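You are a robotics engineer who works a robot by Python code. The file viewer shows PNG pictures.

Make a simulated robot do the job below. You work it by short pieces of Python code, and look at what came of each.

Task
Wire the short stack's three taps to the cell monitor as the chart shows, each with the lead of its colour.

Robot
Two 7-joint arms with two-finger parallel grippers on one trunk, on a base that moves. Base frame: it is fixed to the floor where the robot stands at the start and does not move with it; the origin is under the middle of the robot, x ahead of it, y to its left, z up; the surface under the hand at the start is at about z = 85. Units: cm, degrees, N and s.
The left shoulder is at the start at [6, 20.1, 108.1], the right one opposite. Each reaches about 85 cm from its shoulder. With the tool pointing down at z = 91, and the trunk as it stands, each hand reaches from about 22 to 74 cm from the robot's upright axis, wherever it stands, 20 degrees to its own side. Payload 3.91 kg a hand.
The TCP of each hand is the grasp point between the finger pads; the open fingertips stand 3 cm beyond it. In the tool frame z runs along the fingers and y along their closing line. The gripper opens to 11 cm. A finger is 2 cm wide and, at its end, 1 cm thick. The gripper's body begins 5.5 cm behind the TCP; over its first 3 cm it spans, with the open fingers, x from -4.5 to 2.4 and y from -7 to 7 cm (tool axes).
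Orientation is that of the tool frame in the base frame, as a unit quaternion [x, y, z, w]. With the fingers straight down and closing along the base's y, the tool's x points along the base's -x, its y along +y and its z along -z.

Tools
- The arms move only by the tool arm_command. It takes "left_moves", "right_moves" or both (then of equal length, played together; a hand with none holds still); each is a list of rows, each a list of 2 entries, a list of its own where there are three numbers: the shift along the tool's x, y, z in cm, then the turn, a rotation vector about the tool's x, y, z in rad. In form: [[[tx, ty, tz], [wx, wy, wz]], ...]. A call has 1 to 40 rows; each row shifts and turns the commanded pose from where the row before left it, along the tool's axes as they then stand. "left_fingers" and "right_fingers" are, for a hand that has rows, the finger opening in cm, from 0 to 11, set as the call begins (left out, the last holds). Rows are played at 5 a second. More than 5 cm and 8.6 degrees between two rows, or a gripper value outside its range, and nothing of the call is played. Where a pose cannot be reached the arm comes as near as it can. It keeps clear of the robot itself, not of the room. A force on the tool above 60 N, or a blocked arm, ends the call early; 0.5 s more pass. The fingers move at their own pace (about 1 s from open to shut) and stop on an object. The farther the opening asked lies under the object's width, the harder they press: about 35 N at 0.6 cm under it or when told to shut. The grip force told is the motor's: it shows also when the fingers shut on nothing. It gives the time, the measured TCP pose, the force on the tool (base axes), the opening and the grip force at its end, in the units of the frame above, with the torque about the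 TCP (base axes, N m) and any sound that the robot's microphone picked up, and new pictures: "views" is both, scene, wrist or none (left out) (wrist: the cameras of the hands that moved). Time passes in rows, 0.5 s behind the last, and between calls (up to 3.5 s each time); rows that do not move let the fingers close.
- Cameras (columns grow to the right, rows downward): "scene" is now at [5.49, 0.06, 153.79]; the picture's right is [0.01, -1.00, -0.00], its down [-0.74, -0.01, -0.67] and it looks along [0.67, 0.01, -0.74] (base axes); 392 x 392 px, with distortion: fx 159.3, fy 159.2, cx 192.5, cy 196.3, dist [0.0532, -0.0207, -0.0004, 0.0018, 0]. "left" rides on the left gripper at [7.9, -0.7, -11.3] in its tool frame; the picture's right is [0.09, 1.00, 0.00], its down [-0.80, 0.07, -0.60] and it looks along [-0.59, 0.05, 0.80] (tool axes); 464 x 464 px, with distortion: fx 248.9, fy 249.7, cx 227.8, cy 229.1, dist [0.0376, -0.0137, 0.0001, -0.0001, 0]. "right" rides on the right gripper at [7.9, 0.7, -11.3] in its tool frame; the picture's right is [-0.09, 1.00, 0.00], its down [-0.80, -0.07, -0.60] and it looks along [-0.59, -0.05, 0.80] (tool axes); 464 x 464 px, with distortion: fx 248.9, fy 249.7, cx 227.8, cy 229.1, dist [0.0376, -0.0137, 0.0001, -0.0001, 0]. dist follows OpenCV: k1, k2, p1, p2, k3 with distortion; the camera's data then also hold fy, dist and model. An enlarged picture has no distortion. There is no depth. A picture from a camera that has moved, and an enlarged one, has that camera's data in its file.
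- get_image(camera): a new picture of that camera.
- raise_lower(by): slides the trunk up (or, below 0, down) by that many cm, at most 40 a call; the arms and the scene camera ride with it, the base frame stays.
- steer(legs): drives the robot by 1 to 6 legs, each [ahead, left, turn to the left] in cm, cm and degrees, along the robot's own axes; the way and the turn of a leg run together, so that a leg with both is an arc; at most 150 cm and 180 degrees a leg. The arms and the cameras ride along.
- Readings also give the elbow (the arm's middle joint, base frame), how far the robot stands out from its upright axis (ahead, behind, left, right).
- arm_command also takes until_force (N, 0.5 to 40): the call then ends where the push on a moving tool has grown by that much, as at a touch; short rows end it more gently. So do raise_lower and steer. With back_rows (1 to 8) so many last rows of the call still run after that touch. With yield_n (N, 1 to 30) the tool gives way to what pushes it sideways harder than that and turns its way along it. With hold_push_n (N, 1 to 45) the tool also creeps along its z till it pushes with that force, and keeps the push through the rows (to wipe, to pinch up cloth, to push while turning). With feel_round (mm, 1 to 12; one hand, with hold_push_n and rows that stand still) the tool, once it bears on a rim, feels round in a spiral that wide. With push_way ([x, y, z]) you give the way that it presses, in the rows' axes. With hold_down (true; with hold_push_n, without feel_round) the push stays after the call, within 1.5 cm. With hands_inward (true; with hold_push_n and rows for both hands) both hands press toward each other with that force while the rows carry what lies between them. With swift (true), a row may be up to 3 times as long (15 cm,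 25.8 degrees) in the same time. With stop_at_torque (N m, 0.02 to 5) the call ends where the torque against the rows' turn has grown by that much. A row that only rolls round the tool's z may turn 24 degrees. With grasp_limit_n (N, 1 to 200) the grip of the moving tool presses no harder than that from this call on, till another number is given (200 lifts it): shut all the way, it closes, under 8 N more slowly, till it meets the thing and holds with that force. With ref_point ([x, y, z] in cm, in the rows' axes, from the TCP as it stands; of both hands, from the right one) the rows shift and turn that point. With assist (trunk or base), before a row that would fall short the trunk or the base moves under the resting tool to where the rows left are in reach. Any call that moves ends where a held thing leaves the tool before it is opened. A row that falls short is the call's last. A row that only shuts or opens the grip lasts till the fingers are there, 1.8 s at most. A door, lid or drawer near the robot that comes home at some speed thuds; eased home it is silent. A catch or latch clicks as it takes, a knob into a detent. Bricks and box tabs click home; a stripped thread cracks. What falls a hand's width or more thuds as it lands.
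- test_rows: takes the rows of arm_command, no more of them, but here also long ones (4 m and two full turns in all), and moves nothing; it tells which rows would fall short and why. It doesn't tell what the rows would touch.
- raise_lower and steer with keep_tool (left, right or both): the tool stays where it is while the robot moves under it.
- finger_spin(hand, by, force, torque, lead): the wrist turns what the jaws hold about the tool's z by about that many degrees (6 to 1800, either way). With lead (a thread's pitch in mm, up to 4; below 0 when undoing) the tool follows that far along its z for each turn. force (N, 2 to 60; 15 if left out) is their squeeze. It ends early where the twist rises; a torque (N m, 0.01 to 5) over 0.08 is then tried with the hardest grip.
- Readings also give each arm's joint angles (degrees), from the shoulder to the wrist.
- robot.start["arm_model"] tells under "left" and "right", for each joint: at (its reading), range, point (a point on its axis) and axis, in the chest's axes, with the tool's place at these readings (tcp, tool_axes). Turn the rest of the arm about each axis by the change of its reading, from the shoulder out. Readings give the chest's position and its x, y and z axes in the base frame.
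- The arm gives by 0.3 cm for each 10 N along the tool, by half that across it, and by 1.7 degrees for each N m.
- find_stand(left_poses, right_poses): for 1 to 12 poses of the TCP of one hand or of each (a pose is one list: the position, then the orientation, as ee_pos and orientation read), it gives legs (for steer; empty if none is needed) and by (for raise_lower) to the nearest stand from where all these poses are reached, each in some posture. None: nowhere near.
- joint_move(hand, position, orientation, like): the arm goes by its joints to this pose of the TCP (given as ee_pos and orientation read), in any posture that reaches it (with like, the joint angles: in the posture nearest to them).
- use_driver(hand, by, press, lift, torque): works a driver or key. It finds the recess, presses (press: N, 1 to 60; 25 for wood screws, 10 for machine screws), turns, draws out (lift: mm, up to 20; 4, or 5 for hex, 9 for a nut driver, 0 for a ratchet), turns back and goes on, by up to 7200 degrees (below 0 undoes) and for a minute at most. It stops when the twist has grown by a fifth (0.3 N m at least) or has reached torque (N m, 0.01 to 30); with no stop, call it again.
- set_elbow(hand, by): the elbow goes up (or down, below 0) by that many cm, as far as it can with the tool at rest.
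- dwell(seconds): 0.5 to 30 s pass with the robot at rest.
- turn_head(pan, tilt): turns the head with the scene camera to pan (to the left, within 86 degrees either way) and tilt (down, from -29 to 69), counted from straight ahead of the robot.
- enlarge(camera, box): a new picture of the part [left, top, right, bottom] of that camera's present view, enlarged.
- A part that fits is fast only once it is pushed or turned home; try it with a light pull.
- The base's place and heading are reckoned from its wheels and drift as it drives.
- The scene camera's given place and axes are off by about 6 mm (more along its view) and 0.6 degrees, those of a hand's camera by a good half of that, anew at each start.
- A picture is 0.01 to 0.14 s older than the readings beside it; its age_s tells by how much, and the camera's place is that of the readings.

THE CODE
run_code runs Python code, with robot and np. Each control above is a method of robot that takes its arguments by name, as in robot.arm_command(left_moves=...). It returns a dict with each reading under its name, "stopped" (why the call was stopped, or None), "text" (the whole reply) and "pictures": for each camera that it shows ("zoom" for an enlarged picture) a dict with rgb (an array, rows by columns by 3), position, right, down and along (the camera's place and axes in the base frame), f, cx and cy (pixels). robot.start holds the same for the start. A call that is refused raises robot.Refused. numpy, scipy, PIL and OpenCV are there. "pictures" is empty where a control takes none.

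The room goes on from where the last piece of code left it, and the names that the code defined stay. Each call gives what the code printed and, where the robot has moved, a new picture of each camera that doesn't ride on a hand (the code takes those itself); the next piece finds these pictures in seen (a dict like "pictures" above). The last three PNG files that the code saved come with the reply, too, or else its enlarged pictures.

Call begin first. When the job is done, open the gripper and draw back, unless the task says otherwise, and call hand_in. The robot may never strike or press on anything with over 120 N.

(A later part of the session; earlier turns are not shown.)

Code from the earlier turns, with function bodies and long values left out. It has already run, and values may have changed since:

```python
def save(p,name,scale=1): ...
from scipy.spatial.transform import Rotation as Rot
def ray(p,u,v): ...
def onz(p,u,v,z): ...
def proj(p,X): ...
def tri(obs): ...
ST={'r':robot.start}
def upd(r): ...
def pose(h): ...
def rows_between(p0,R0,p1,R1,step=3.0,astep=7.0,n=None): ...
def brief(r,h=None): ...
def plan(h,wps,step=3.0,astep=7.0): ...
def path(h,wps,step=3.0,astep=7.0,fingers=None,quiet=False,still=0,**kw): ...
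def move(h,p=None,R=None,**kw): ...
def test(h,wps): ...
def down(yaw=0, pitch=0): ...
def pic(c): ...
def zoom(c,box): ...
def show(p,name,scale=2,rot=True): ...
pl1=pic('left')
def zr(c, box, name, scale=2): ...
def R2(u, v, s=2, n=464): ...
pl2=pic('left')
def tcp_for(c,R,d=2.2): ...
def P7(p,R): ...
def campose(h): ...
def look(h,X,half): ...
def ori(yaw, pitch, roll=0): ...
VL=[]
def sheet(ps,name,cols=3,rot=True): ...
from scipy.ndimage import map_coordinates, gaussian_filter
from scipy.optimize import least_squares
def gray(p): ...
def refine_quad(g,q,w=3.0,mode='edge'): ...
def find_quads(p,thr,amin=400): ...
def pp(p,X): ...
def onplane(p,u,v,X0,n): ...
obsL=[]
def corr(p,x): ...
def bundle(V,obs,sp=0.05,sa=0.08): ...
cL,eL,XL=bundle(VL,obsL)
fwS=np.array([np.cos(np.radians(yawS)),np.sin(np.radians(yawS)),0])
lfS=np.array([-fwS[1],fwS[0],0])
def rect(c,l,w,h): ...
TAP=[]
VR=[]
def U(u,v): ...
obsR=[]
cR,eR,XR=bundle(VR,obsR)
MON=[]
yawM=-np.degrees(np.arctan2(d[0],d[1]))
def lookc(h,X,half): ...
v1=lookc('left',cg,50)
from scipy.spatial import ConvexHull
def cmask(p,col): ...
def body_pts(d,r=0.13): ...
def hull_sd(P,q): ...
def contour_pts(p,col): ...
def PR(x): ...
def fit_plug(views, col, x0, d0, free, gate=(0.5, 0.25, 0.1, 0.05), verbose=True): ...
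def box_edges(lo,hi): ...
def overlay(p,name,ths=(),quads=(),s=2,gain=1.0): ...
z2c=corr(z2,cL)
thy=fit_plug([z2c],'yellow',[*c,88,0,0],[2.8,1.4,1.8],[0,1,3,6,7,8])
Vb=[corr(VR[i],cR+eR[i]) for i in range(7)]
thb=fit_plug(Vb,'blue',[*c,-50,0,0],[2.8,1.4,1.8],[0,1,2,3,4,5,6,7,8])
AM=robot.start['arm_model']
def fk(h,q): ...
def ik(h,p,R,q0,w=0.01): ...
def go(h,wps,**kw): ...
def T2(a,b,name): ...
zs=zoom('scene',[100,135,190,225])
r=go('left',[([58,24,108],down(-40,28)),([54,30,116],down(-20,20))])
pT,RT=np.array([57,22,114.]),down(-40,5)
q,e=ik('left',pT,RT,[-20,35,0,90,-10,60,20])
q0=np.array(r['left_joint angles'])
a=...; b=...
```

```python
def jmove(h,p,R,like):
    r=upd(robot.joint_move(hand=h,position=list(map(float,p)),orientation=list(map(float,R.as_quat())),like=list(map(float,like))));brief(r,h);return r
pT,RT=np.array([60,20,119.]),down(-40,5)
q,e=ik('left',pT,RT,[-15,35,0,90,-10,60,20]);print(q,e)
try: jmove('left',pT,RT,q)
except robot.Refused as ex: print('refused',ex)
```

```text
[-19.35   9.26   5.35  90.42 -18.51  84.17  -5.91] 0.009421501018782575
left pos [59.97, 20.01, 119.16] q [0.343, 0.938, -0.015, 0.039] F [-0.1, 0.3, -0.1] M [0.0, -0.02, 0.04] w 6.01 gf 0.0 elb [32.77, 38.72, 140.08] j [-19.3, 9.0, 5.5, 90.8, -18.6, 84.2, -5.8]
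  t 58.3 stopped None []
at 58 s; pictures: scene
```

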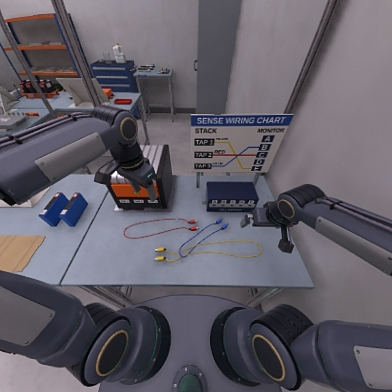

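```python
go('right',[([48,-24,108],down(-7.8,15))],quiet=True)
Rg=down(-89,0)
r=go('left',[([64,6,104],down(-75,0)),([71,4,95],Rg)],fingers=0,still=2)
r=go('left',[([71.3,3,89.3],Rg)],still=2)
v=lookc('left',[69.5,3,86],70);show(v,'a.png')
r=move('left',[71.3,3,87.3],Rg,step=0.15,until_force=3)
r=upd(robot.dwell(seconds=0.6));brief(r,'left')
v2=lookc('left',[69.5,3,86],70);show(v2,'b.png')
r=move('left',pose('left')[0]+[0,0,4],Rg)
```

```text
left pos [71.19, 3.91, 95.0] q [0.699, 0.716, -0.001, -0.002] F [-0.9, 0.0, 0.5] M [0.0, -0.03, -0.01] w 0.01 gf 26.6 elb [52.58, 25.37, 129.16] j [-17.5, 54.8, 10.9, 74.1, -30.4, 64.1, -40.0]
  t 62.2 stopped None ["left joints allow a turn about the tool's z of: [150.0, -260.0]"]
left pos [71.23, 2.84, 89.39] q [0.701, 0.713, 0.003, 0.002] F [0.7, -0.7, 0.2] M [0.03, 0.0, -0.01] w 0.01 gf 26.9 elb [53.96, 23.2, 126.6] j [-17.2, 61.0, 9.2, 74.1, -32.3, 57.5, -38.6]
  t 63.5 stopped None ["left joints allow a turn about the tool's z of: [150.0, -260.0]"]
left pos [71.33, 3.27, 88.0] q [0.702, 0.712, -0.001, 0.003] F [0.4, 0.1, 0.7] M [-0.01, 0.01, -0.01] w 0.01 gf 27.6 elb [54.52, 23.58, 126.42] j [-16.5, 61.7, 9.0, 75.0, -32.6, 55.6, -38.7]
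  t 66.2 stopped stopped in row 11 (left hand): the force on the tool changed by as much as was asked; the commanded pose now lies on the row's line, as far along as the tool got ["left joints allow a turn about the tool's z of: [150.0, -260.0]", "stopped in row 11 (left hand): the force on the tool changed by as much as was asked; the commanded pose now lies on the row's line, as far along as the tool got"]
left pos [71.24, 3.13, 88.09] q [0.702, 0.712, -0.001, 0.003] F [0.1, -0.5, 0.1] M [0.0, -0.02, 0.01] w 0.01 gf 27.5 elb [54.58, 23.13, 126.11] j [-16.5, 61.9, 9.0, 74.7, -32.5, 55.7, -38.8]
  t 66.8 stopped None []
left pos [71.38, 2.99, 91.95] q [0.701, 0.713, -0.001, -0.003] F [0.0, -0.5, 0.4] M [0.07, 0.03, -0.01] w 0.01 gf 27.4 elb [53.56, 23.83, 127.7] j [-17.6, 58.7, 10.1, 73.0, -31.0, 61.4, -39.7]
  t 67.7 stopped None ["left joints allow a turn about the tool's z of: [150.0, -260.0]"]
at 68 s; pictures: scene, a.png, b.png
```

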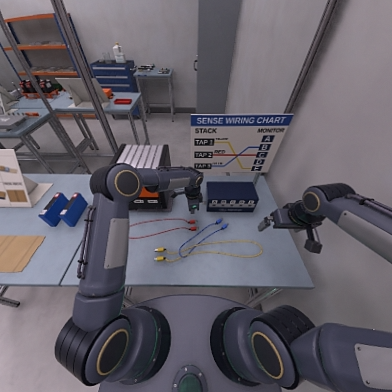

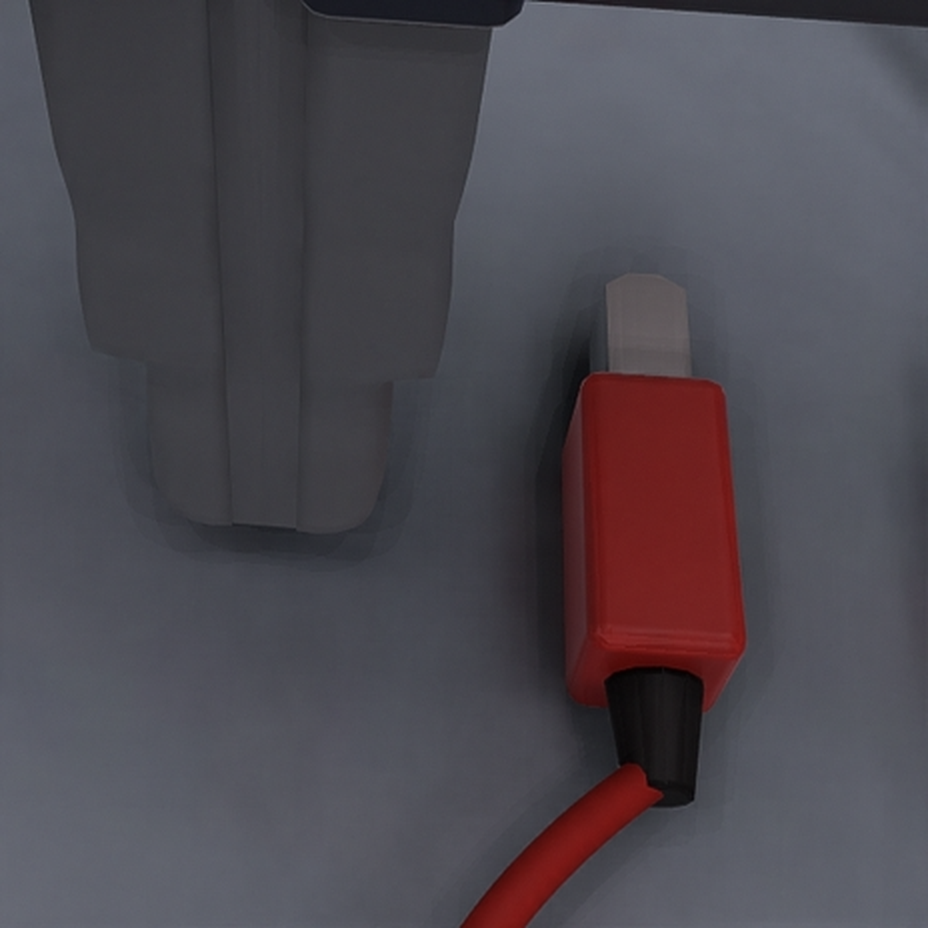

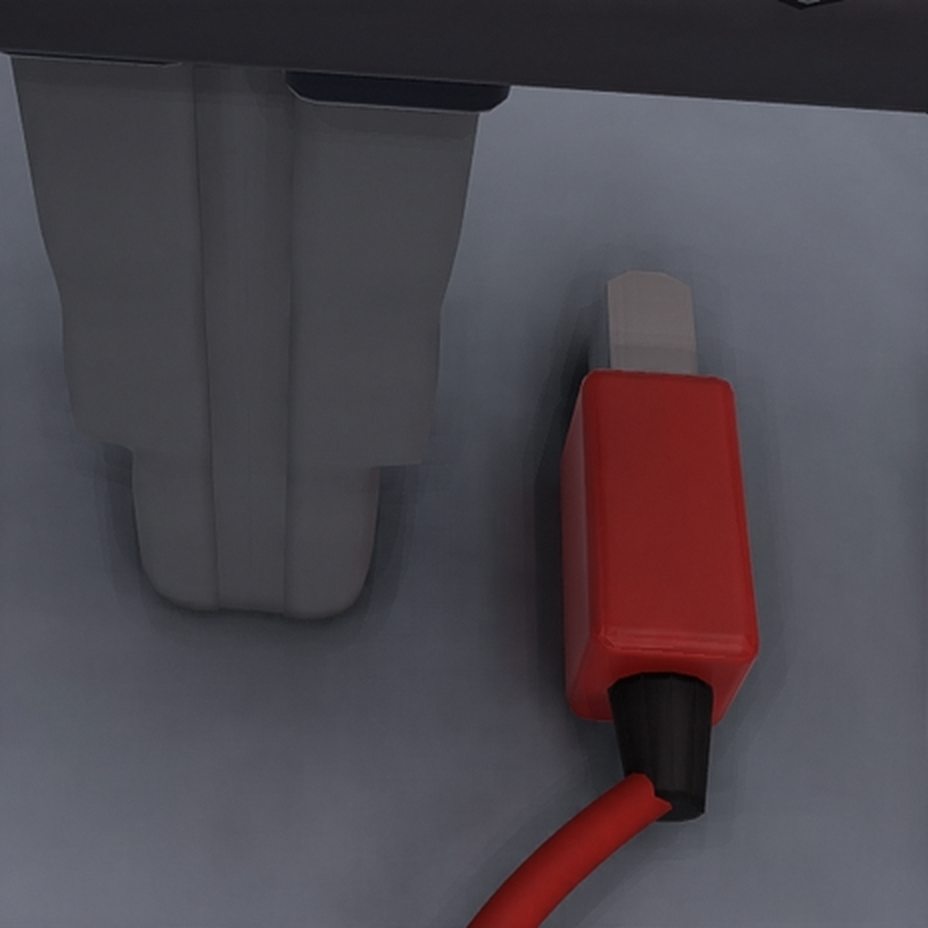

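```python
DIM=np.array([2.75,1.31,1.69]);DIMF=np.array([2.75,1.69,1.31]);TIP=[1.3,0.8,1.2]
ta=fit_plug([v],'red',[67.7,3.3,85.85,-89,0,0],DIM,[0,1,2,3]);tb=fit_plug([v2],'red',[67.7,3.3,85.85,-89,0,0],DIM,[0,1,2,3])
tt=(ta+tb)/2
Rg=down(tt[3],0)
r=go('left',[([tt[0],tt[1],92],Rg)],fingers=2.8,still=3,quiet=True)
r=go('left',[([tt[0],tt[1],89.15],Rg)],step=1,still=2)
v3=lookc('left',tt[:3],70);t3=fit_plug([v3],'red',tt[:6],DIM,[0,1,2,3]);overlay(v3,'a.png',[t3])
p,R=pose('left');print('plug in tool',R.inv().apply(t3[:3]-p))
```

```text
fit [ 67.72   3.21  85.9  -88.72   0.     0.     2.75   1.31   1.69] n [453] rms 0.0189
fit [ 67.66   3.36  85.92 -88.53   0.     0.     2.75   1.31   1.69] n [438] rms 0.0155
left pos [67.81, 3.26, 89.05] q [0.699, 0.715, 0.002, -0.001] F [-0.1, 0.5, 0.1] M [0.01, 0.0, 0.02] w 2.81 gf 0.0 elb [53.12, 23.52, 128.45] j [-18.9, 57.7, 8.4, 82.6, -32.6, 53.5, -34.3]
  t 70.1 stopped None ["left joints allow a turn about the tool's z of: [150.0, -260.0]"]
fit [ 67.58   3.7   86.49 -88.64   0.     0.     2.75   1.31   1.69] n [375] rms 0.0128
plug in tool [ 0.43 -0.22  2.56]
at 70 s; pictures: scene, a.png
```

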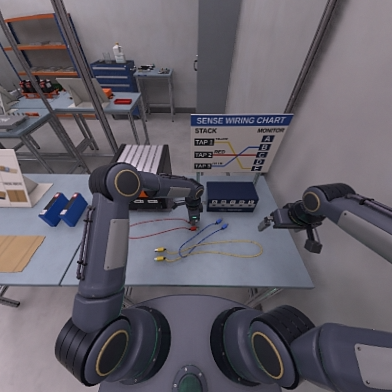

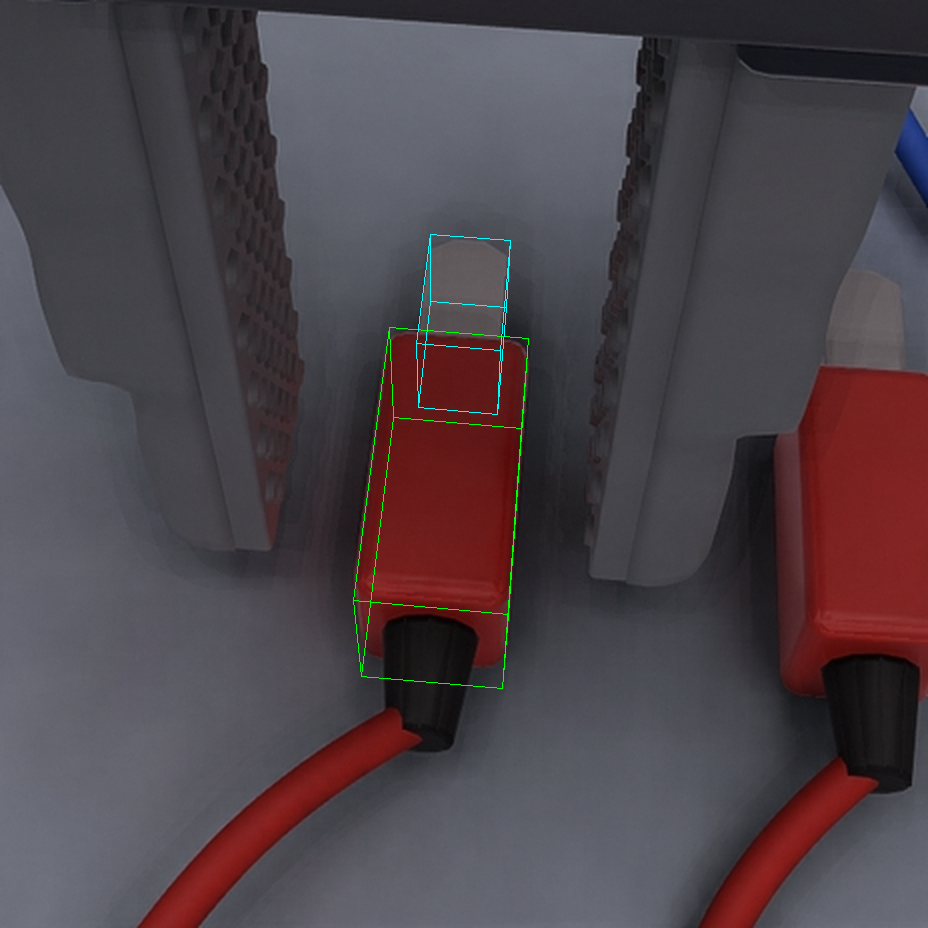

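```python
Z=[[0,0,0],[0,0,0]]
def grip(h,w,lim=None,n=2,quiet=False):
    kw={} if lim is None else dict(grasp_limit_n=lim)
    r=upd(robot.arm_command(**{h+'_moves':[Z]*n,h+'_fingers':w},**kw))
    if not quiet: brief(r,h)
    return r
def rel(h,d,n=None,step=1.0,still=0,quiet=False,fingers=None,**kw):
    p,R=pose(h);d=np.array(d,float);n=n or max(1,int(np.ceil(np.linalg.norm(d)/step)))
    a={h+'_moves':[[list(map(float,R.inv().apply(d/n))),[0,0,0]]]*n+[Z]*still}
    if fingers is not None:a[h+'_fingers']=fingers
    r=upd(robot.arm_command(**a,**kw))
    if not quiet: brief(r,h)
    return r
rel('left',[0,0,0.08],quiet=True)
r=grip('left',0,15,n=4)
piv=np.array([0,-0.655,4.15])
def at(X,R,off): return (np.array(X,float)-R.apply(off),R)
Rs=ori(-89,0,52)
wps=[at([67.1,3.3,87.5],Rg,piv),at([70.3,0.3,88],Rg,piv),at([70.3,0.3,87.5],ori(-89,0,26),piv),at([70.3,0.3,86.0],Rs,piv)]
r=go('left',wps,step=1.5,astep=5,still=2)
v4=lookc('left',[70,0.3,87],80);show(v4,'a.png')
```

```text
left pos [67.72, 3.43, 89.13] q [0.698, 0.716, -0.001, -0.002] F [0.4, 0.5, 0.7] M [-0.01, 0.06, 0.01] w 1.31 gf 14.4 elb [53.01, 23.89, 128.4] j [-18.7, 57.5, 8.6, 82.7, -32.4, 53.6, -34.5]
  t 72.6 stopped None ["left joints allow a turn about the tool's z of: [150.0, -260.0]"]
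left pos [67.54, -0.08, 89.05] q [0.63, 0.64, 0.315, 0.306] F [-0.5, 0.8, -0.3] M [-0.02, 0.01, -0.03] w 1.31 gf 14.5 elb [32.74, 2.14, 126.66] j [-72.7, 75.8, -43.2, 105.8, -101.6, 16.1, 72.2]
  t 76.6 stopped None ["left joints allow a turn about the tool's z of: [310.0, -110.0]"]
at 77 s; pictures: scene, a.png
```

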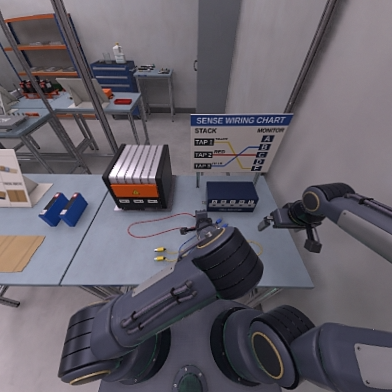

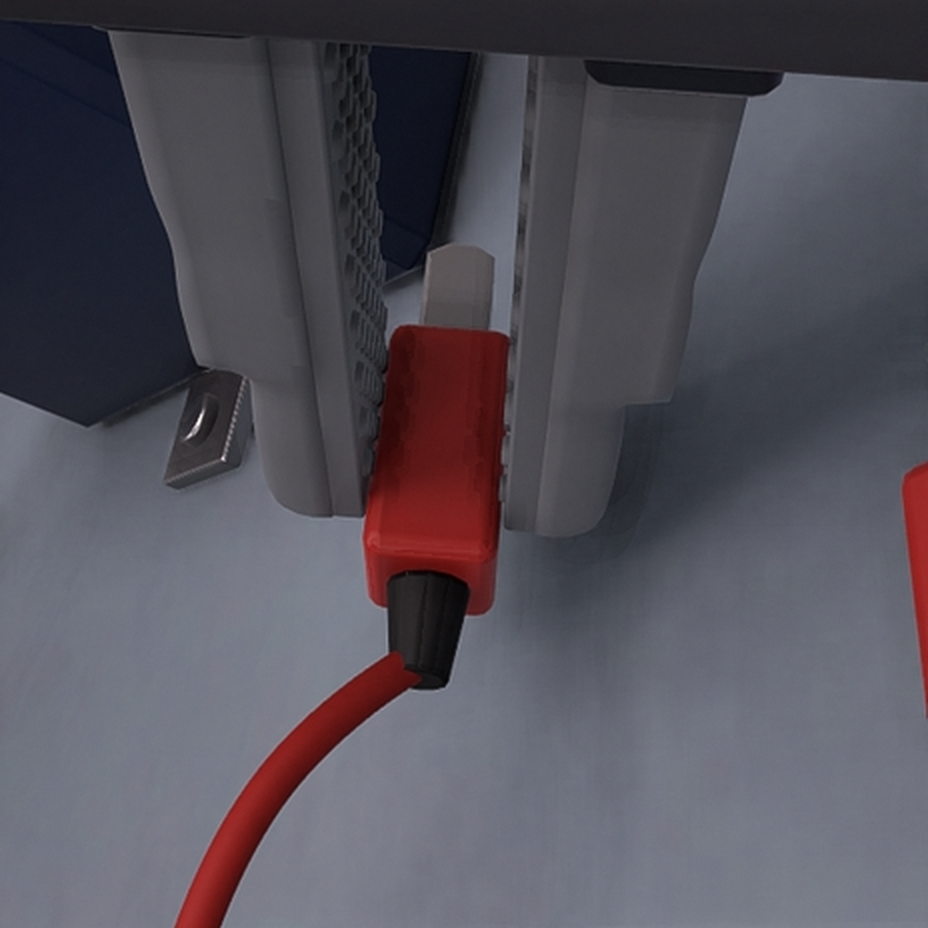

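```python
show(pic('left'),'a.png')
r=rel('left',[0,0,-1.3],step=0.1,until_force=2.5)
r=grip('left',1.9,n=4)
v5=lookc('left',[70,0.3,86],80)
p,R=pose('left')
r=rel('left',R.apply([0,0,-2.0]),step=0.3,still=2)
v6=lookc('left',[70,0.3,86],80);sheet([v5,v6],'b.png',2)
```

```text
left pos [67.49, 0.15, 88.18] q [0.631, 0.64, 0.314, 0.306] F [-0.3, -0.1, 0.2] M [-0.03, -0.04, 0.04] w 1.31 gf 14.7 elb [33.12, 1.95, 126.39] j [-71.6, 76.3, -41.9, 105.8, -104.4, 17.4, 74.9]
  t 79.3 stopped stopped in row 11 (left hand): the force on the tool changed by as much as was asked; the commanded pose now lies on the row's line, as far along as the tool got ["left joints allow a turn about the tool's z of: [320.0, -110.0]", "stopped in row 11 (left hand): the force on the tool changed by as much as was asked; the commanded pose now lies on the row's line, as far along as the tool got"]
left pos [67.5, 0.09, 88.4] q [0.628, 0.638, 0.319, 0.311] F [2.3, -0.4, 4.7] M [-0.02, -0.09, 0.01] w 1.87 gf 0.0 elb [33.12, 1.95, 126.39] j [-71.7, 76.3, -41.7, 105.9, -105.0, 18.3, 75.9]
  t 80.8 stopped None ["left joints allow a turn about the tool's z of: [320.0, -110.0]"]
left pos [65.77, 0.01, 89.32] q [0.63, 0.639, 0.317, 0.308] F [-0.6, -0.7, 1.0] M [0.0, -0.01, 0.01] w 1.93 gf 0.1 elb [31.68, 2.07, 127.15] j [-74.7, 74.6, -41.9, 108.3, -101.0, 18.0, 72.7]
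  t 82.8 stopped None ["left joints allow a turn about the tool's z of: [320.0, -110.0]"]
at 83 s; pictures: scene, a.png, b.png
```

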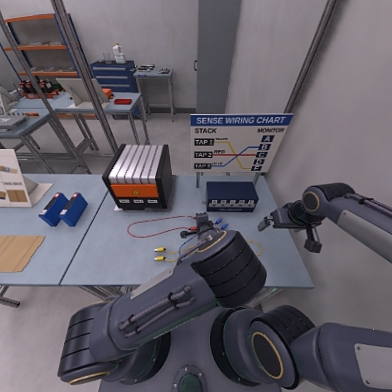

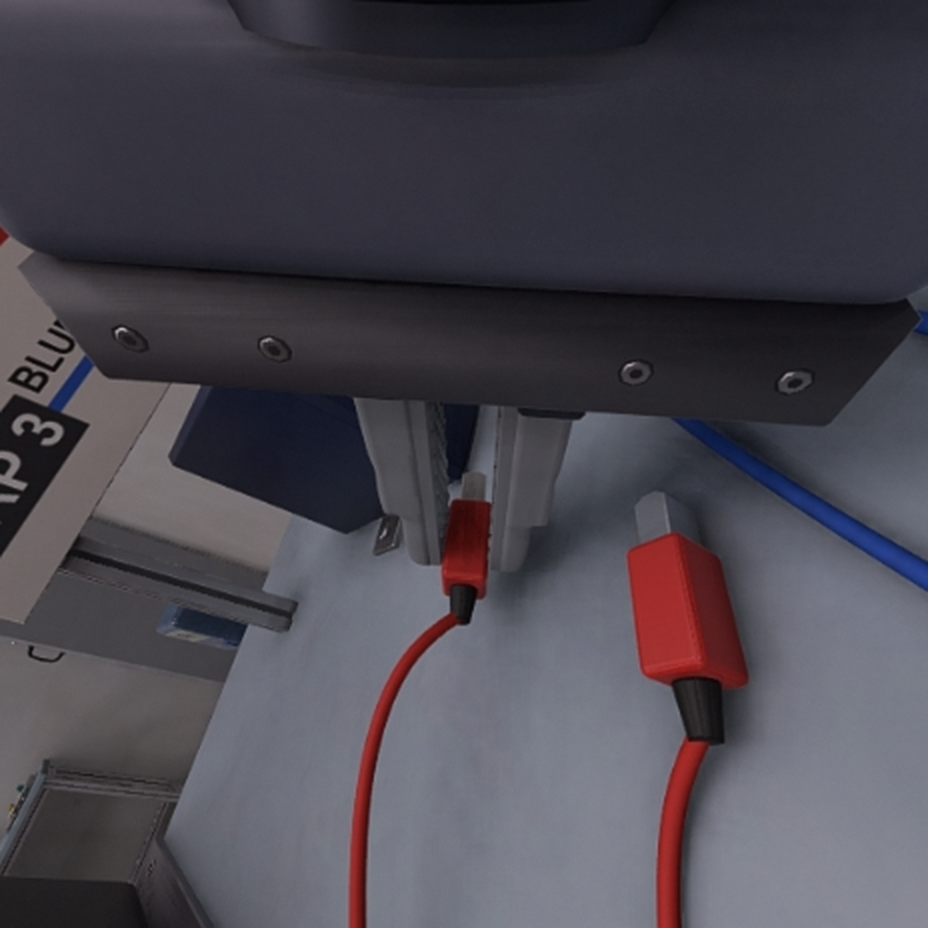

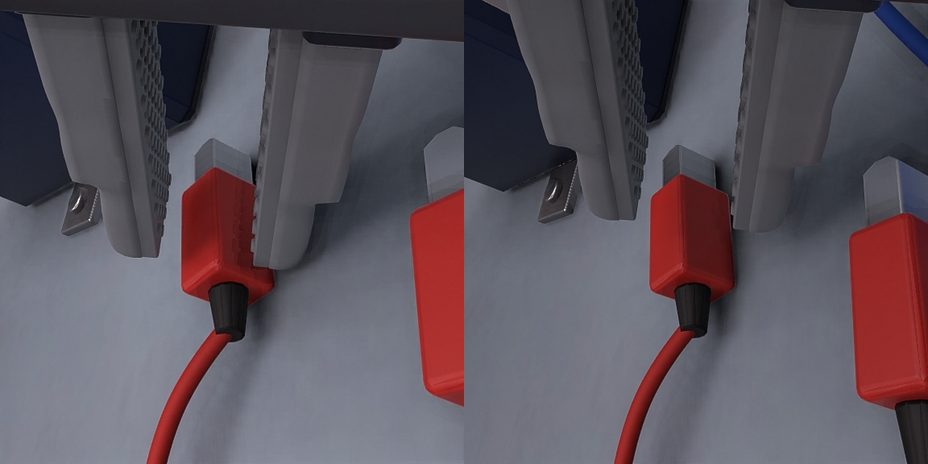

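```python
p,R=pose('left')
r=go('left',[(p+[0,0,5],R),([67,3,96],down(-89,0)),([62,18,102],down(-50,5))],still=1)
# finger tip corners from the open-finger picture
q=corr(pl1,cL);pT=np.array([50.04,24.06,108.01]);RT=Rot.from_quat([0.063,0.952,-0.02,0.3])
for uv in [(289,550),(305,499),(205,385),(255,390)]:
    X=onplane(q,*R2(*uv),pT+RT.apply([0,5.5,0]),RT.apply([0,1,0]));print(uv,RT.inv().apply(X-pT))
def plugR(yaw,roll,pitch=0): return Rot.from_euler('ZYX',[yaw,pitch,roll],degrees=True)
def A_pose(c,Rp,pa=0,du=2.45,dn=-0.55):
    R=Rp*down(0,pa);return (np.array(c,float)+Rp.apply([du,0,dn])-R.apply([0,0,3]),R)
def B_pose(c,Rp,h,pb=33,du=0.0,dn=-0.55):
    Rb=Rp*Rot.from_euler('x',-90 if h=='left' else 90,degrees=True);R=Rb*down(0,pb)
    return (np.array(c,float)+Rb.apply([du,0,dn])-R.apply([0,0,3]),R)
for H,yaw,ro in [([60,8,97],-8,45),([60,8,97],-8,35),([60,8,97],-30,40),([55,8,97],-8,45)]:
    Rp=plugR(yaw,ro)
    qa,ea=ik('right',*A_pose(H,Rp),[-10,40,10,100,-20,50,30]);qb,eb=ik('left',*B_pose(H,Rp,'left'),[10,40,10,100,-20,40,0])
    print(H,yaw,ro,'A',qa,round(ea,2),fk('right',qa)[2][3],'B',qb,round(eb,2),fk('left',qb)[2][3])
```

```text
left pos [62.18, 18.2, 101.83] q [0.421, 0.906, -0.022, 0.038] F [-0.4, -0.7, 0.2] M [-0.02, -0.04, -0.02] w 1.93 gf 0.1 elb [39.24, 35.07, 138.89] j [-17.8, 22.0, -2.8, 107.1, -19.5, 53.4, -15.6]
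  t 86.6 stopped None ["left joints allow a turn about the tool's z of: [170.0, -260.0]"]
(289, 550) [0.96 5.5  2.85]
(305, 499) [-0.86  5.5   2.74]
(205, 385) [ 0.53  5.5  -3.77]
(255, 390) [-0.94  5.5  -2.19]
[60, 8, 97] -8 45 A [ 15.87  43.3   38.11 105.64  -1.57  31.8   14.1 ] 0.02 [ 41.39 -27.54 129.17] B [ 18.76  28.35  32.2  137.54  -9.55 -18.92  22.59] 0.03 [ 43.65  42.49 134.43]
[60, 8, 97] -8 35 A [  2.54  39.1   27.04 103.23  -4.42  35.94  22.11] 0.01 [ 41.   -22.94 132.55] B [ 37.11  38.06  45.69 138.12 -18.   -21.73  22.71] 0.03 [ 45.84  48.14 128.95]
[60, 8, 97] -30 40 A [  2.04  32.89  24.36 116.2   -2.58  14.28  38.69] 0.02 [ 38.01 -23.01 134.67] B [ 48.86  45.91  59.01 125.56 -10.27  11.39  -4.86] 0.03 [ 45.78  52.49 124.08]
[55, 8, 97] -8 45 A [ 20.03  38.93  42.   116.25  -1.73  26.32  15.36] 0.03 [ 38.87 -28.68 130.44] B [ 12.3   24.63  29.   146.43  -6.81 -26.25  24.74] 0.03 [ 42.    41.   136.09]
at 87 s; pictures: scene
```

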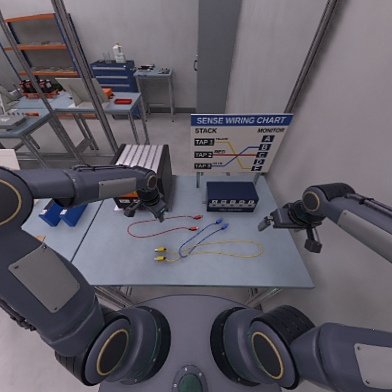

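```python
def test2(wl,wr):
    a=plan('left',wl,step=100,astep=170);b=plan('right',wr,step=100,astep=170);n=max(len(a),len(b))
    a+=[Z]*(n-len(a));b+=[Z]*(n-len(b))
    return robot.test_rows(left_moves=a,right_moves=b)['text']
def back(P,d): return (P[0]-P[1].apply([0,0,d]),P[1])
for H,yaw,ro in [([64,8,98],-20,45),([64,8,98],-8,45),([64,8,98],-30,50)]:
    Rp=plugR(yaw,ro);PA=A_pose(H,Rp);PB=B_pose(H,Rp,'left')
    qa,ea=ik('right',*PA,[-10,40,10,100,-20,50,30]);qb,eb=ik('left',*PB,[10,40,10,100,-20,40,0]);print(qa,qb)
    print(test2([back(PB,10),back(PB,10),back(PB,4),back(PB,2),PB],[back(PA,10),PA]))
```

```text
[ 12.23  41.57  34.43 104.    -1.46  25.32  24.  ] [ 37.65  37.26  50.05 124.08 -10.04   3.26   5.96]
every row is in reach
[12.26 45.88 35.44 96.27 -0.67 37.58 13.57] [ 22.39  30.1   35.46 129.91  -9.1  -11.58  20.37]
every row is in reach
[ 17.45  40.92  38.75 111.88  -4.96  11.25  32.49] [ 36.16  37.36  49.41 118.87  -7.13  14.44  -5.2 ]
every row is in reach
at 87 s; pictures: scene
```

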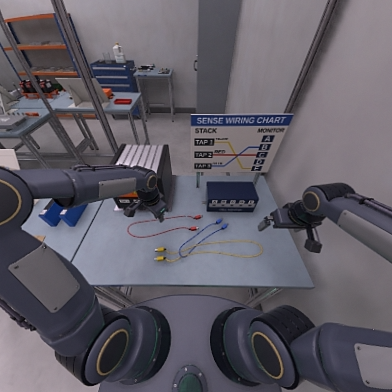

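```python
fwM=np.array([np.cos(np.radians(yawM)),np.sin(np.radians(yawM)),0]);lfM=np.array([-fwM[1],fwM[0],0])
for dz in [0,8,14]:
    print('trunk down',dz);U_=np.array([0,0,dz])
    Rp=plugR(-20,45);PA=A_pose([64,8,98],Rp);PB=B_pose([64,8,98],Rp,'left')
    L=[('right',PA,'A'),('left',PB,'B')]
    R=down(-7.8,33)
    L+=[('left',(tcp_for(TAP[k]-fwS*d,R),R),'tap%d'%(k+1)) for k,d in [(0,1.4),(1,6),(2,1.4)]]
    L+=[('right',(tcp_for(MON[k]-fwS*d,R),R),'mon') for k,d in [(1,6),(4,1.4)]]
    L+=[('right',A_pose([63.2,3.4,85.85],plugR(-89,0)),'pick red'),('right',A_pose([50,19,85.85],plugR(89,0)),'pick yel')]
    for h,P,nm in L:
        q,e=ik(h,P[0]+U_,P[1],[0,40,10,100,-10,40,0]);print('  ',nm,q.round(0),round(e,2))
```

```text
trunk down 0
   A [  6.  39.  25. 104.  14.  26.  12.] 0.01
   B [ 37.  37.  50. 124.  -5.   3.   1.] 0.03
   tap1 [ 11.  31.  -8. 105. -19.   7.  -5.] 0.02
   tap2 [-13.  30. -27. 119. -10.  -2.  -3.] 0.04
   tap3 [-27.  40. -32. 110.  -7.   2.   7.] 0.04
   mon [   9.   36.   21.  119. -103.   33.   94.] 0.13
   mon [ -2.  33. -18. 108. -16.   4.  -1.] 0.03
   pick red [-43.  56. -30.  96.  10.  41.  96.] 0.04
   pick yel [-43.  61.  15.  98. -37.  46. -13.] 0.01
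trunk down 8
   A [ -1.  30.  22. 100.  15.  37.  18.] 0.01
   B [ 36.  22.  53. 120.  17.  16.  -8.] 0.05
   tap1 [ 10.  21.  -4. 102. -20.  20.  -3.] 0.01
   tap2 [-11.  17. -18. 115. -34.  16.  19.] 0.06
   tap3 [-27.  28. -27. 107. -29.  17.  26.] 0.05
   mon [-48.  29. -43. 116. -23.  13.  29.] 0.06
   mon [ -1.  22. -12. 105. -25.  18.   8.] 0.03
   pick red [-43.  45. -26.  94.   0.  52. 104.] 0.04
   pick yel [-41.  52.  21.  96. -33.  57. -16.] 0.01
trunk down 14
   A [-5. 25. 20. 94. 15. 46. 24.] 0.01
   B [  9.   9.  23. 115.  36.  30. -17.] 0.04
   tap1 [ 10.  16.  -1.  98. -20.  31.  -3.] 0.01
   tap2 [ -1.  10.  -2. 111. -34.  29.  19.] 0.03
   tap3 [-15.  20.  -8. 103. -38.  32.  31.] 0.04
   mon [-19.  16.  -3. 112. -49.  33.  48.] 0.05
   mon [  1.  17.  -4. 101. -27.  30.   8.] 0.02
   pick red [-41.  39. -21.  90.  -6.  61. 109.] 0.04
   pick yel [-41.  47.  24.  92. -30.  66. -18.] 0.01
at 87 s; pictures: none, as the robot has not moved
```

```python
go('left',[([62,26,104],down(-20,10))],quiet=True)
go('right',[([54,-18,108],down(-15,10))],quiet=True)
r=upd(robot.raise_lower(by=-9,keep_tool='both'));brief(r);print(r['chest position'],r['stands out'])
```

```text
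left pos [62.25, 26.0, 104.15] q [0.177, 0.98, -0.016, 0.085] F [0.1, 0.4, -0.4] M [0.01, -0.02, 0.02] w 1.93 gf 0.1 elb [30.89, 39.59, 131.41] j [-21.0, 5.3, -9.5, 101.7, -19.9, 67.9, 3.7]
right pos [53.89, -17.94, 108.24] q [0.13, 0.988, -0.013, 0.087] F [0.5, -0.1, 0.5] M [0.01, -0.03, 0.02] w 11.03 gf 0.1 elb [19.25, -21.83, 130.81] j [-26.4, -0.2, -12.2, 99.9, -23.9, 76.5, 24.7]
  t 91.7 stopped None []
[17.98, 10.48, 99.07] [45.5, 28.7, 37.4, 38.7]
at 92 s; pictures: scene
```

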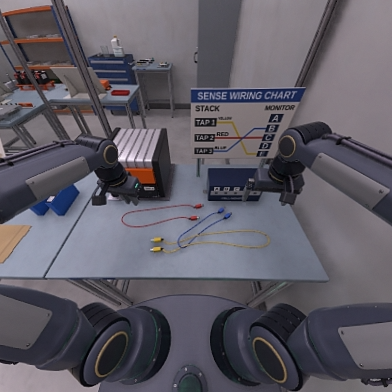

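```python
def chroma(p,col):
    a=p['rgb'].astype(float);R_,G_,B_=a[...,0],a[...,1],a[...,2]
    return {'red':R_-(G_+B_)/2,'blue':B_-R_,'yellow':(R_+G_)/2-B_}[col]
def edge_pts(p,col,th,w):
    P=pp(p,th[:3]+PR(th).apply(body_pts(th[6:9])));V=P[ConvexHull(P).vertices];c=V.mean(0)
    g=gaussian_filter(chroma(p,col),0.7);px=p['f']/((th[:3]-p['position'])@p['along']);s=np.arange(-w*px-2,w*px+2,0.2);out=[]
    ref=np.percentile(map_coordinates(g,((V-c)*0.7+c).T[::-1],order=1),50)
    for a,b in zip(V,np.roll(V,-1,0)):
        L=np.linalg.norm(b-a)
        if L<0.25*px: continue
        t=(b-a)/L;n=np.array([t[1],-t[0]]);n*=np.sign(n@(a-c))
        for f in np.arange(1.5,L-1.5,2.5):
            m=a+f*t;xy=m+s[:,None]*n
            if xy.min()<1 or xy.max()>462: continue
            d=-np.gradient(map_coordinates(g,[xy[:,1],xy[:,0]],order=1))/0.2;k=d.argmax()
            if d[k]<0.07*abs(ref) or k<3 or k>len(s)-4: continue
            ww=np.clip(d-0.6*d[k],0,None)*(abs(s-s[k])<2);out.append(m+n*(ww@s)/ww.sum())
    return np.array(out).reshape(-1,2)
def fit2(views,col,th,free,prior=None,ws=(0.3,0.15,0.08),verbose=True):
    th=np.array(th,float);free=np.array(free)
    def sd(t,p,q): return hull_sd(pp(p,t[:3]+PR(t).apply(body_pts(t[6:9]))),q)*((t[:3]-p['position'])@p['along'])/p['f']
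    for w in ws:
        S=[edge_pts(p,col,th,w) for p in views]
        def f(y):
            t=th.copy();t[free]=y;r=[sd(t,p,q) for p,q in zip(views,S)]
            return np.concatenate(r+([prior(t)] if prior else []))
        s=least_squares(f,th[free],loss='soft_l1',f_scale=w/10,x_scale=np.array([.1,.1,.1,3,3,3,.1,.1,.1])[free]);th[free]=s.x
    if verbose: print('fit2',th,'n',[len(q) for q in S],'med',np.median(abs(s.fun)).round(4))
    return th
for vv in (v,v2,v3): fit2([vv],'red',tt,[0,1,2,3])
fit2([v1],'red',tt,[0,1,2,3]);fit2([v1,v,v2],'red',tt,range(9));fit2(Vb,'blue',thb,range(9))
PA=A_pose([63.3,3.4,85.85],plugR(-89,0))
r=go('right',[([60,-4,103],down(-55,0)),(PA[0]+[0,0,6],PA[1])],fingers=2.6,still=2)
w1=lookc('right',[63.3,3.4,86],60)
t0=fit_plug([w1],'red',[63.3,3.4,85.85,-89,0,0],DIM,[0,1,3]);t1=fit2([w1],'red',t0,[0,1,3]);fit2([w1],'red',t0,[0,1,2,3]);overlay(w1,'a.png',[t1])
```

```text
fit2 [ 67.84   3.5   86.4  -88.85   0.     0.     2.75   1.31   1.69] n [153] med 0.0077
fit2 [ 67.75   3.59  86.27 -88.67   0.     0.     2.75   1.31   1.69] n [161] med 0.0098
fit2 [ 67.58   3.77  86.61 -88.68   0.     0.     2.75   1.31   1.69] n [144] med 0.0029
fit2 [ 67.58   3.59  86.15 -89.19   0.     0.     2.75   1.31   1.69] n [98] med 0.0056
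fit2 [ 67.7    3.37  85.94 -88.27   1.07   0.25   2.79   1.37   1.63] n [97, 118, 160] med 0.0232
fit2 [ 66.37  -9.67  85.72 -59.67  -0.72  -0.97   2.76   1.34   1.64] n [61, 52, 57, 64, 66, 58, 58] med 0.0049
right pos [63.23, 0.87, 94.23] q [0.702, 0.712, 0.001, 0.001] F [0.3, 0.4, -0.2] M [-0.03, 0.0, 0.0] w 2.53 gf 0.1 elb [37.09, -9.39, 128.99] j [-38.7, 37.0, -16.0, 89.8, -9.6, 63.1, 111.5]
  t 94.4 stopped None ["right joints allow a turn about the tool's z of: [110.0, -320.0]"]
fit [ 63.82   3.59  85.85 -88.52   0.     0.     2.75   1.31   1.69] n [388] rms 0.0327
fit2 [ 63.85   3.59  85.85 -88.73   0.     0.     2.75   1.31   1.69] n [142] med 0.0313
fit2 [ 63.85   3.88  86.63 -88.67   0.     0.     2.75   1.31   1.69] n [147] med 0.003
at 94 s; pictures: scene, a.png
```

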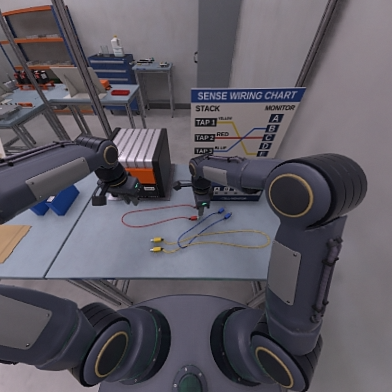

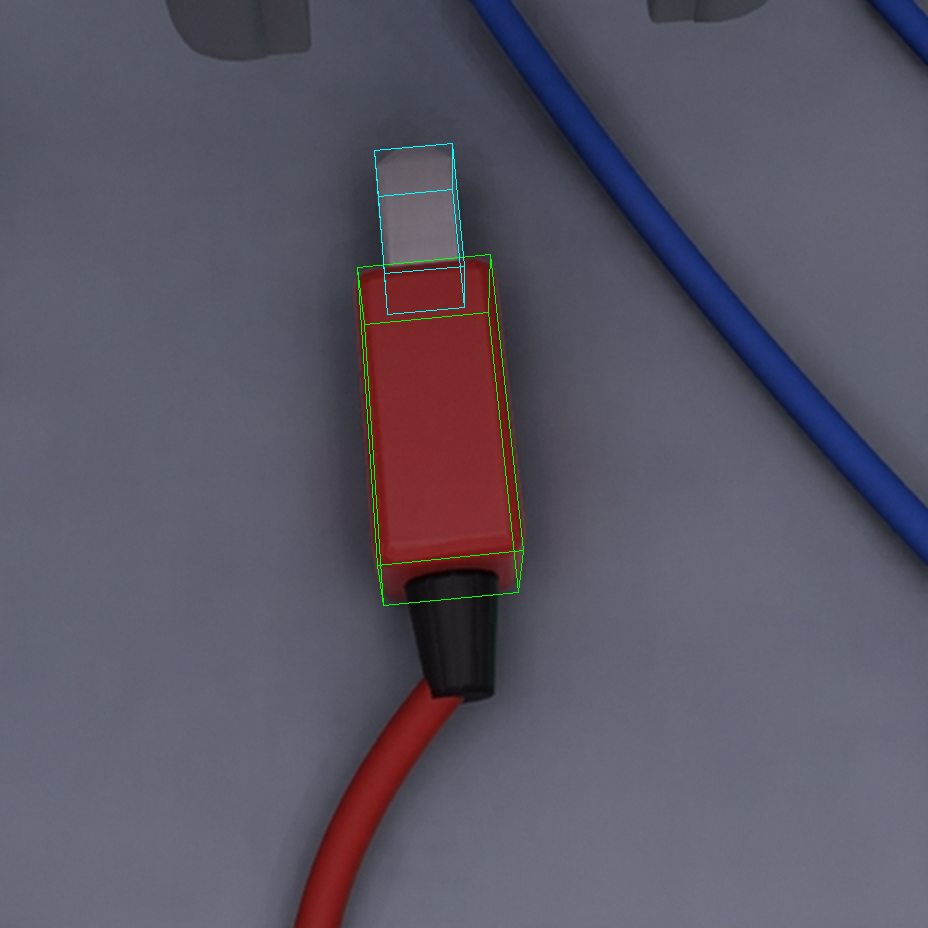

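```python
pr=lambda t: np.array([(t[2]-85-t[8]/2)*20])
for vv,t_ in ((v,tt),(v2,tt),(v3,tt),(v1,tt),(w1,t1)): fit2([vv],'red',t_,[0,1,2,3,6,7,8],pr)
fit2([z2c],'yellow',thy,[0,1,2,3,6,7,8],pr)
```

```text
fit2 [ 67.74   3.19  85.85 -88.8    0.     0.     2.76   1.38   1.71] n [150] med 0.0012
fit2 [ 67.66   3.31  85.84 -88.66   0.     0.     2.76   1.38   1.69] n [160] med 0.001
fit2 [ 67.62   3.3   85.86 -88.8    0.     0.     2.75   1.39   1.72] n [145] med 0.0016
fit2 [ 67.76   3.27  85.82 -88.86   0.     0.     2.77   1.37   1.65] n [97] med 0.0014
fit2 [ 63.84   3.42  85.69 -88.68   0.     0.     2.65   1.4    1.37] n [147] med 0.0014
fit2 [55.12 19.12 85.82 88.99  0.    0.    2.7   1.36  1.64] n [225] med 0.0015
at 94 s; pictures: none, as the robot has not moved
```

```python
DIM=np.array([2.76,1.38,1.70]);DIMF=DIM[[0,2,1]]
fit2([v1],'red',fit_plug([v1],'red',[63.5,3.4,85.85,-89,0,0],DIM,[0,1,3]),[0,1,3])
t1[6:]=DIM;t1[2]=85.85;t1=fit2([w1],'red',t1,[0,1,3])
PA=A_pose(t1[:3],PR(t1),du=2.5,dn=-0.55)
r=go('right',[(PA[0]+[0,0,2],PA[1]),PA],step=1,still=3)
w2=lookc('right',t1[:3]+PR(t1).apply([1.2,0,0]),60);t2=fit2([w2],'red',t1,[0,1,3]);fit2([w2],'red',t2,[0,1,2,3])
def intool(t,v):
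    p,R=v['tcp'];return R.inv().apply(t[:3]-p),R.inv()*PR(t)
print(intool(t2,w2)[0])
def fquads(v,w):
    p,R=v['tcp'];return [p+R.apply(np.array([[0.95,s*w/2,3],[-0.95,s*w/2,3],[-1,s*w/2,0],[1,s*w/2,0]])) for s in(1,-1)]
overlay(w2,'a.png',[t2],fquads(w2,r['right_grip_width']),gain=1.4)
```

```text
fit [ 63.75   3.22  85.85 -86.67   0.     0.     2.76   1.38   1.7 ] n [223] rms 0.022
fit2 [ 63.73   3.22  85.85 -88.47   0.     0.     2.76   1.38   1.7 ] n [105] med 0.0089
fit2 [ 63.84   3.6   85.85 -88.66   0.     0.     2.76   1.38   1.7 ] n [146] med 0.0045
right pos [63.86, 1.12, 88.4] q [0.698, 0.716, -0.001, -0.001] F [-0.5, 0.4, 1.5] M [0.03, 0.03, -0.04] w 2.53 gf 0.0 elb [40.18, -8.66, 126.88] j [-36.3, 43.0, -15.8, 92.0, -9.2, 54.8, 110.5]
  t 96.4 stopped None ["right joints allow a turn about the tool's z of: [110.0, -320.0]"]
fit2 [ 63.91   3.48  85.85 -88.91   0.     0.     2.76   1.38   1.7 ] n [192] med 0.0042
fit2 [ 63.91   3.45  85.78 -88.81   0.     0.     2.76   1.38   1.7 ] n [190] med 0.002
[2.36 0.12 2.55]
at 96 s; pictures: scene, a.png
```

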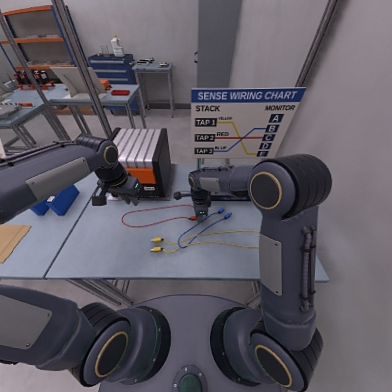

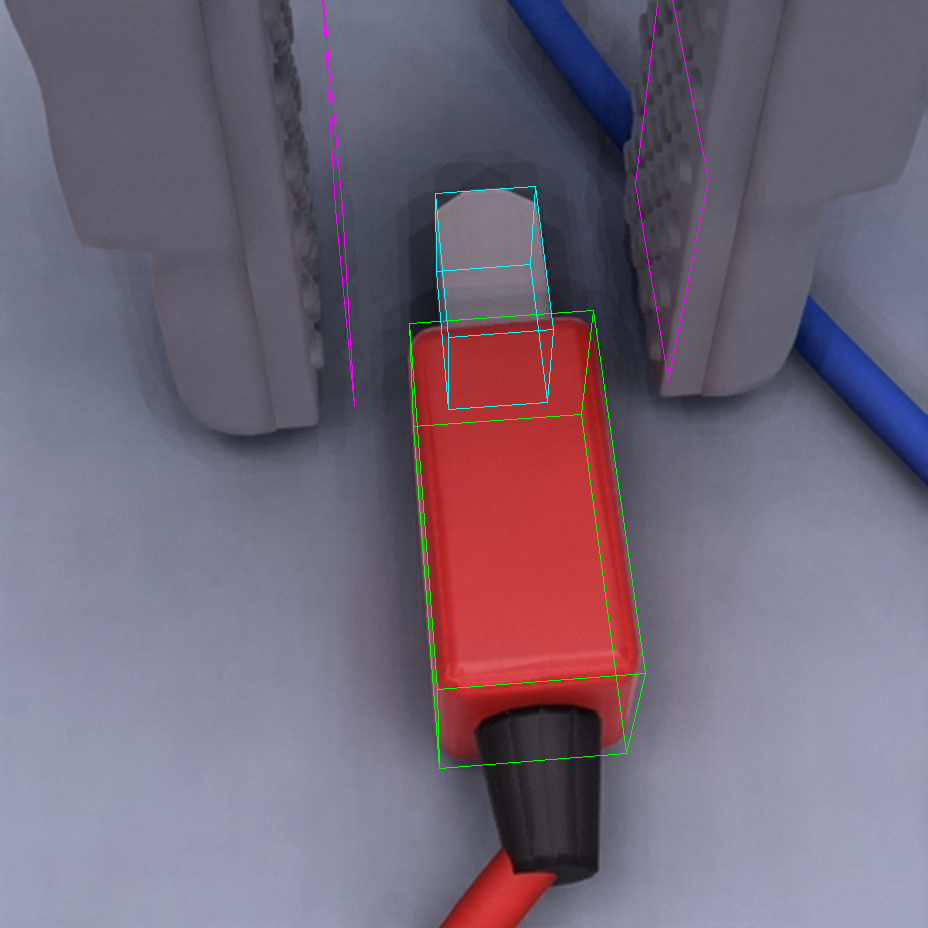

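```python
def uncorr(p,x):
    B2=np.stack([p['right'],p['down'],p['along']],1);B=B2@Rot.from_rotvec(x[3:6]).as_matrix().T;q=dict(p)
    q['position']=p['position']-B@x[:3];q['right'],q['down'],q['along']=B.T;return q
def bundle2(V,obs,fv,fuv,w,sp=0.07,sa=0.1):
    ids=sorted({o[1] for o in obs});X0=np.array([tri([(V[i],*uv) for i,k,uv in obs if k==j])[0] for j in ids]);n=len(V)
    def un(x): return x[:6],x[6:6+6*n].reshape(n,6),x[6+6*n:].reshape(-1,3)
    pT,RT=fv['tcp'];F=pT+RT.apply(np.array([[1.0,w/2+0.12,3],[1.0,-w/2-0.12,3]]));fm=np.mean([R2(*u) for u in fuv],0)
    def f(x):
        c,e,X=un(x);C=[corr(V[i],c+e[i]) for i in range(n)]
        r=[(pp(C[i],X[ids.index(k)])[0]-uv)/0.2 for i,k,uv in obs]
        return np.concatenate(r+[c[:3]/0.25,c[3:]/np.radians(.3),(e[:,:3]/sp).ravel(),(e[:,3:]/np.radians(sa)).ravel(),(pp(corr(fv,c),F).mean(0)-fm)/1.0])
    s=least_squares(f,np.concatenate([np.zeros(6+6*n),X0.ravel()]));c,e,X=un(s.x)
    print('cam',c[:3],np.degrees(c[3:]),'finger res',s.fun[-2:]);return c,e,dict(zip(ids,X))
v3r=uncorr(v3,cL);w2r=uncorr(w2,cR)
XLo=XL
cL,eL,XL=bundle2(VL,obsL,v3r,[(270,548),(591,576)],2.81)
cR,eR,XR=bundle2(VR,obsR,w2r,[(318,424),(661,396)],2.53)
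CAL={'left':cL,'right':cR}
TAP=[TAP[k]+np.mean([XL[4*k+j]-XLo[4*k+j] for j in range(4)],0) for k in range(3)]
MON=[np.mean([XR[4*k+j] for j in range(4)],0) for k in range(5)]
print(np.array(TAP),np.array(MON))
w2=corr(w2r,cR);t2=fit2([w2],'red',t2,[0,1,3]);fit2([w2],'red',t2,[0,1,2,3]);print(intool(t2,w2)[0])
fit2([corr(v3r,cL)],'red',np.r_[tt[:6],DIM],[0,1,2,3])
```

```text
cam [0.13 0.05 0.01] [ 0.   -0.28 -0.14] finger res [ 0.23 -0.15]
cam [ 0.07 -0.18  0.08] [0.39 0.19 0.08] finger res [-0.13  0.08]
[[78.82 36.22 91.25]
 [77.86 29.26 91.25]
 [76.92 22.3  91.24]] [[ 73.    -8.34  91.16]
 [ 72.38 -12.84  91.17]
 [ 71.75 -17.34  91.18]
 [ 71.15 -21.84  91.18]
 [ 70.52 -26.32  91.19]]
fit2 [ 63.73   3.39  85.85 -88.66   0.     0.     2.76   1.38   1.7 ] n [190] med 0.0019
fit2 [ 63.73   3.39  85.86 -88.67   0.     0.     2.76   1.38   1.7 ] n [190] med 0.0019
[ 2.27 -0.07  2.55]
fit2 [ 67.72   3.57  86.01 -88.91   0.     0.     2.76   1.38   1.7 ] n [146] med 0.0025
at 96 s; pictures: none, as the robot has not moved
```

```python
p,R=pose('right')
rel('right',R.apply([-0.26,-0.07,0]),still=2,quiet=True)
r=grip('right',0,30,n=5)
w3=lookc('right',t2[:3]+PR(t2).apply([1.2,0,0]),60);t3=fit2([w3],'red',t2,[0,1,3]);print(intool(t3,w3)[0])
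r=rel('right',[0,0,4],step=1,still=2)
w4=lookc('right',t2[:3]+PR(t2).apply([1.2,0,0])+[0,0,4],60)
sheet([w3,w4],'a.png',2)
```

```text
right pos [63.9, 0.95, 88.42] q [0.699, 0.716, -0.001, -0.001] F [-0.1, 0.9, 2.0] M [0.06, 0.03, -0.02] w 0.68 gf 30.6 elb [40.0, -8.67, 127.03] j [-36.2, 42.8, -16.0, 92.1, -9.2, 54.7, 110.3]
  t 99.1 stopped None ["right joints allow a turn about the tool's z of: [110.0, -320.0]"]
fit2 [ 63.81   3.39  85.85 -88.28   0.     0.     2.76   1.38   1.7 ] n [192] med 0.0046
[ 2.44 -0.03  2.57]
right pos [63.84, 0.99, 92.31] q [0.698, 0.716, -0.001, 0.0] F [0.9, 0.2, -0.4] M [0.06, 0.03, 0.0] w 0.68 gf 30.8 elb [38.56, -9.3, 127.87] j [-37.9, 39.5, -16.2, 89.6, -9.2, 60.9, 110.5]
  t 100.5 stopped None ["right joints allow a turn about the tool's z of: [110.0, -320.0]"]
at 100 s; pictures: scene, a.png
```

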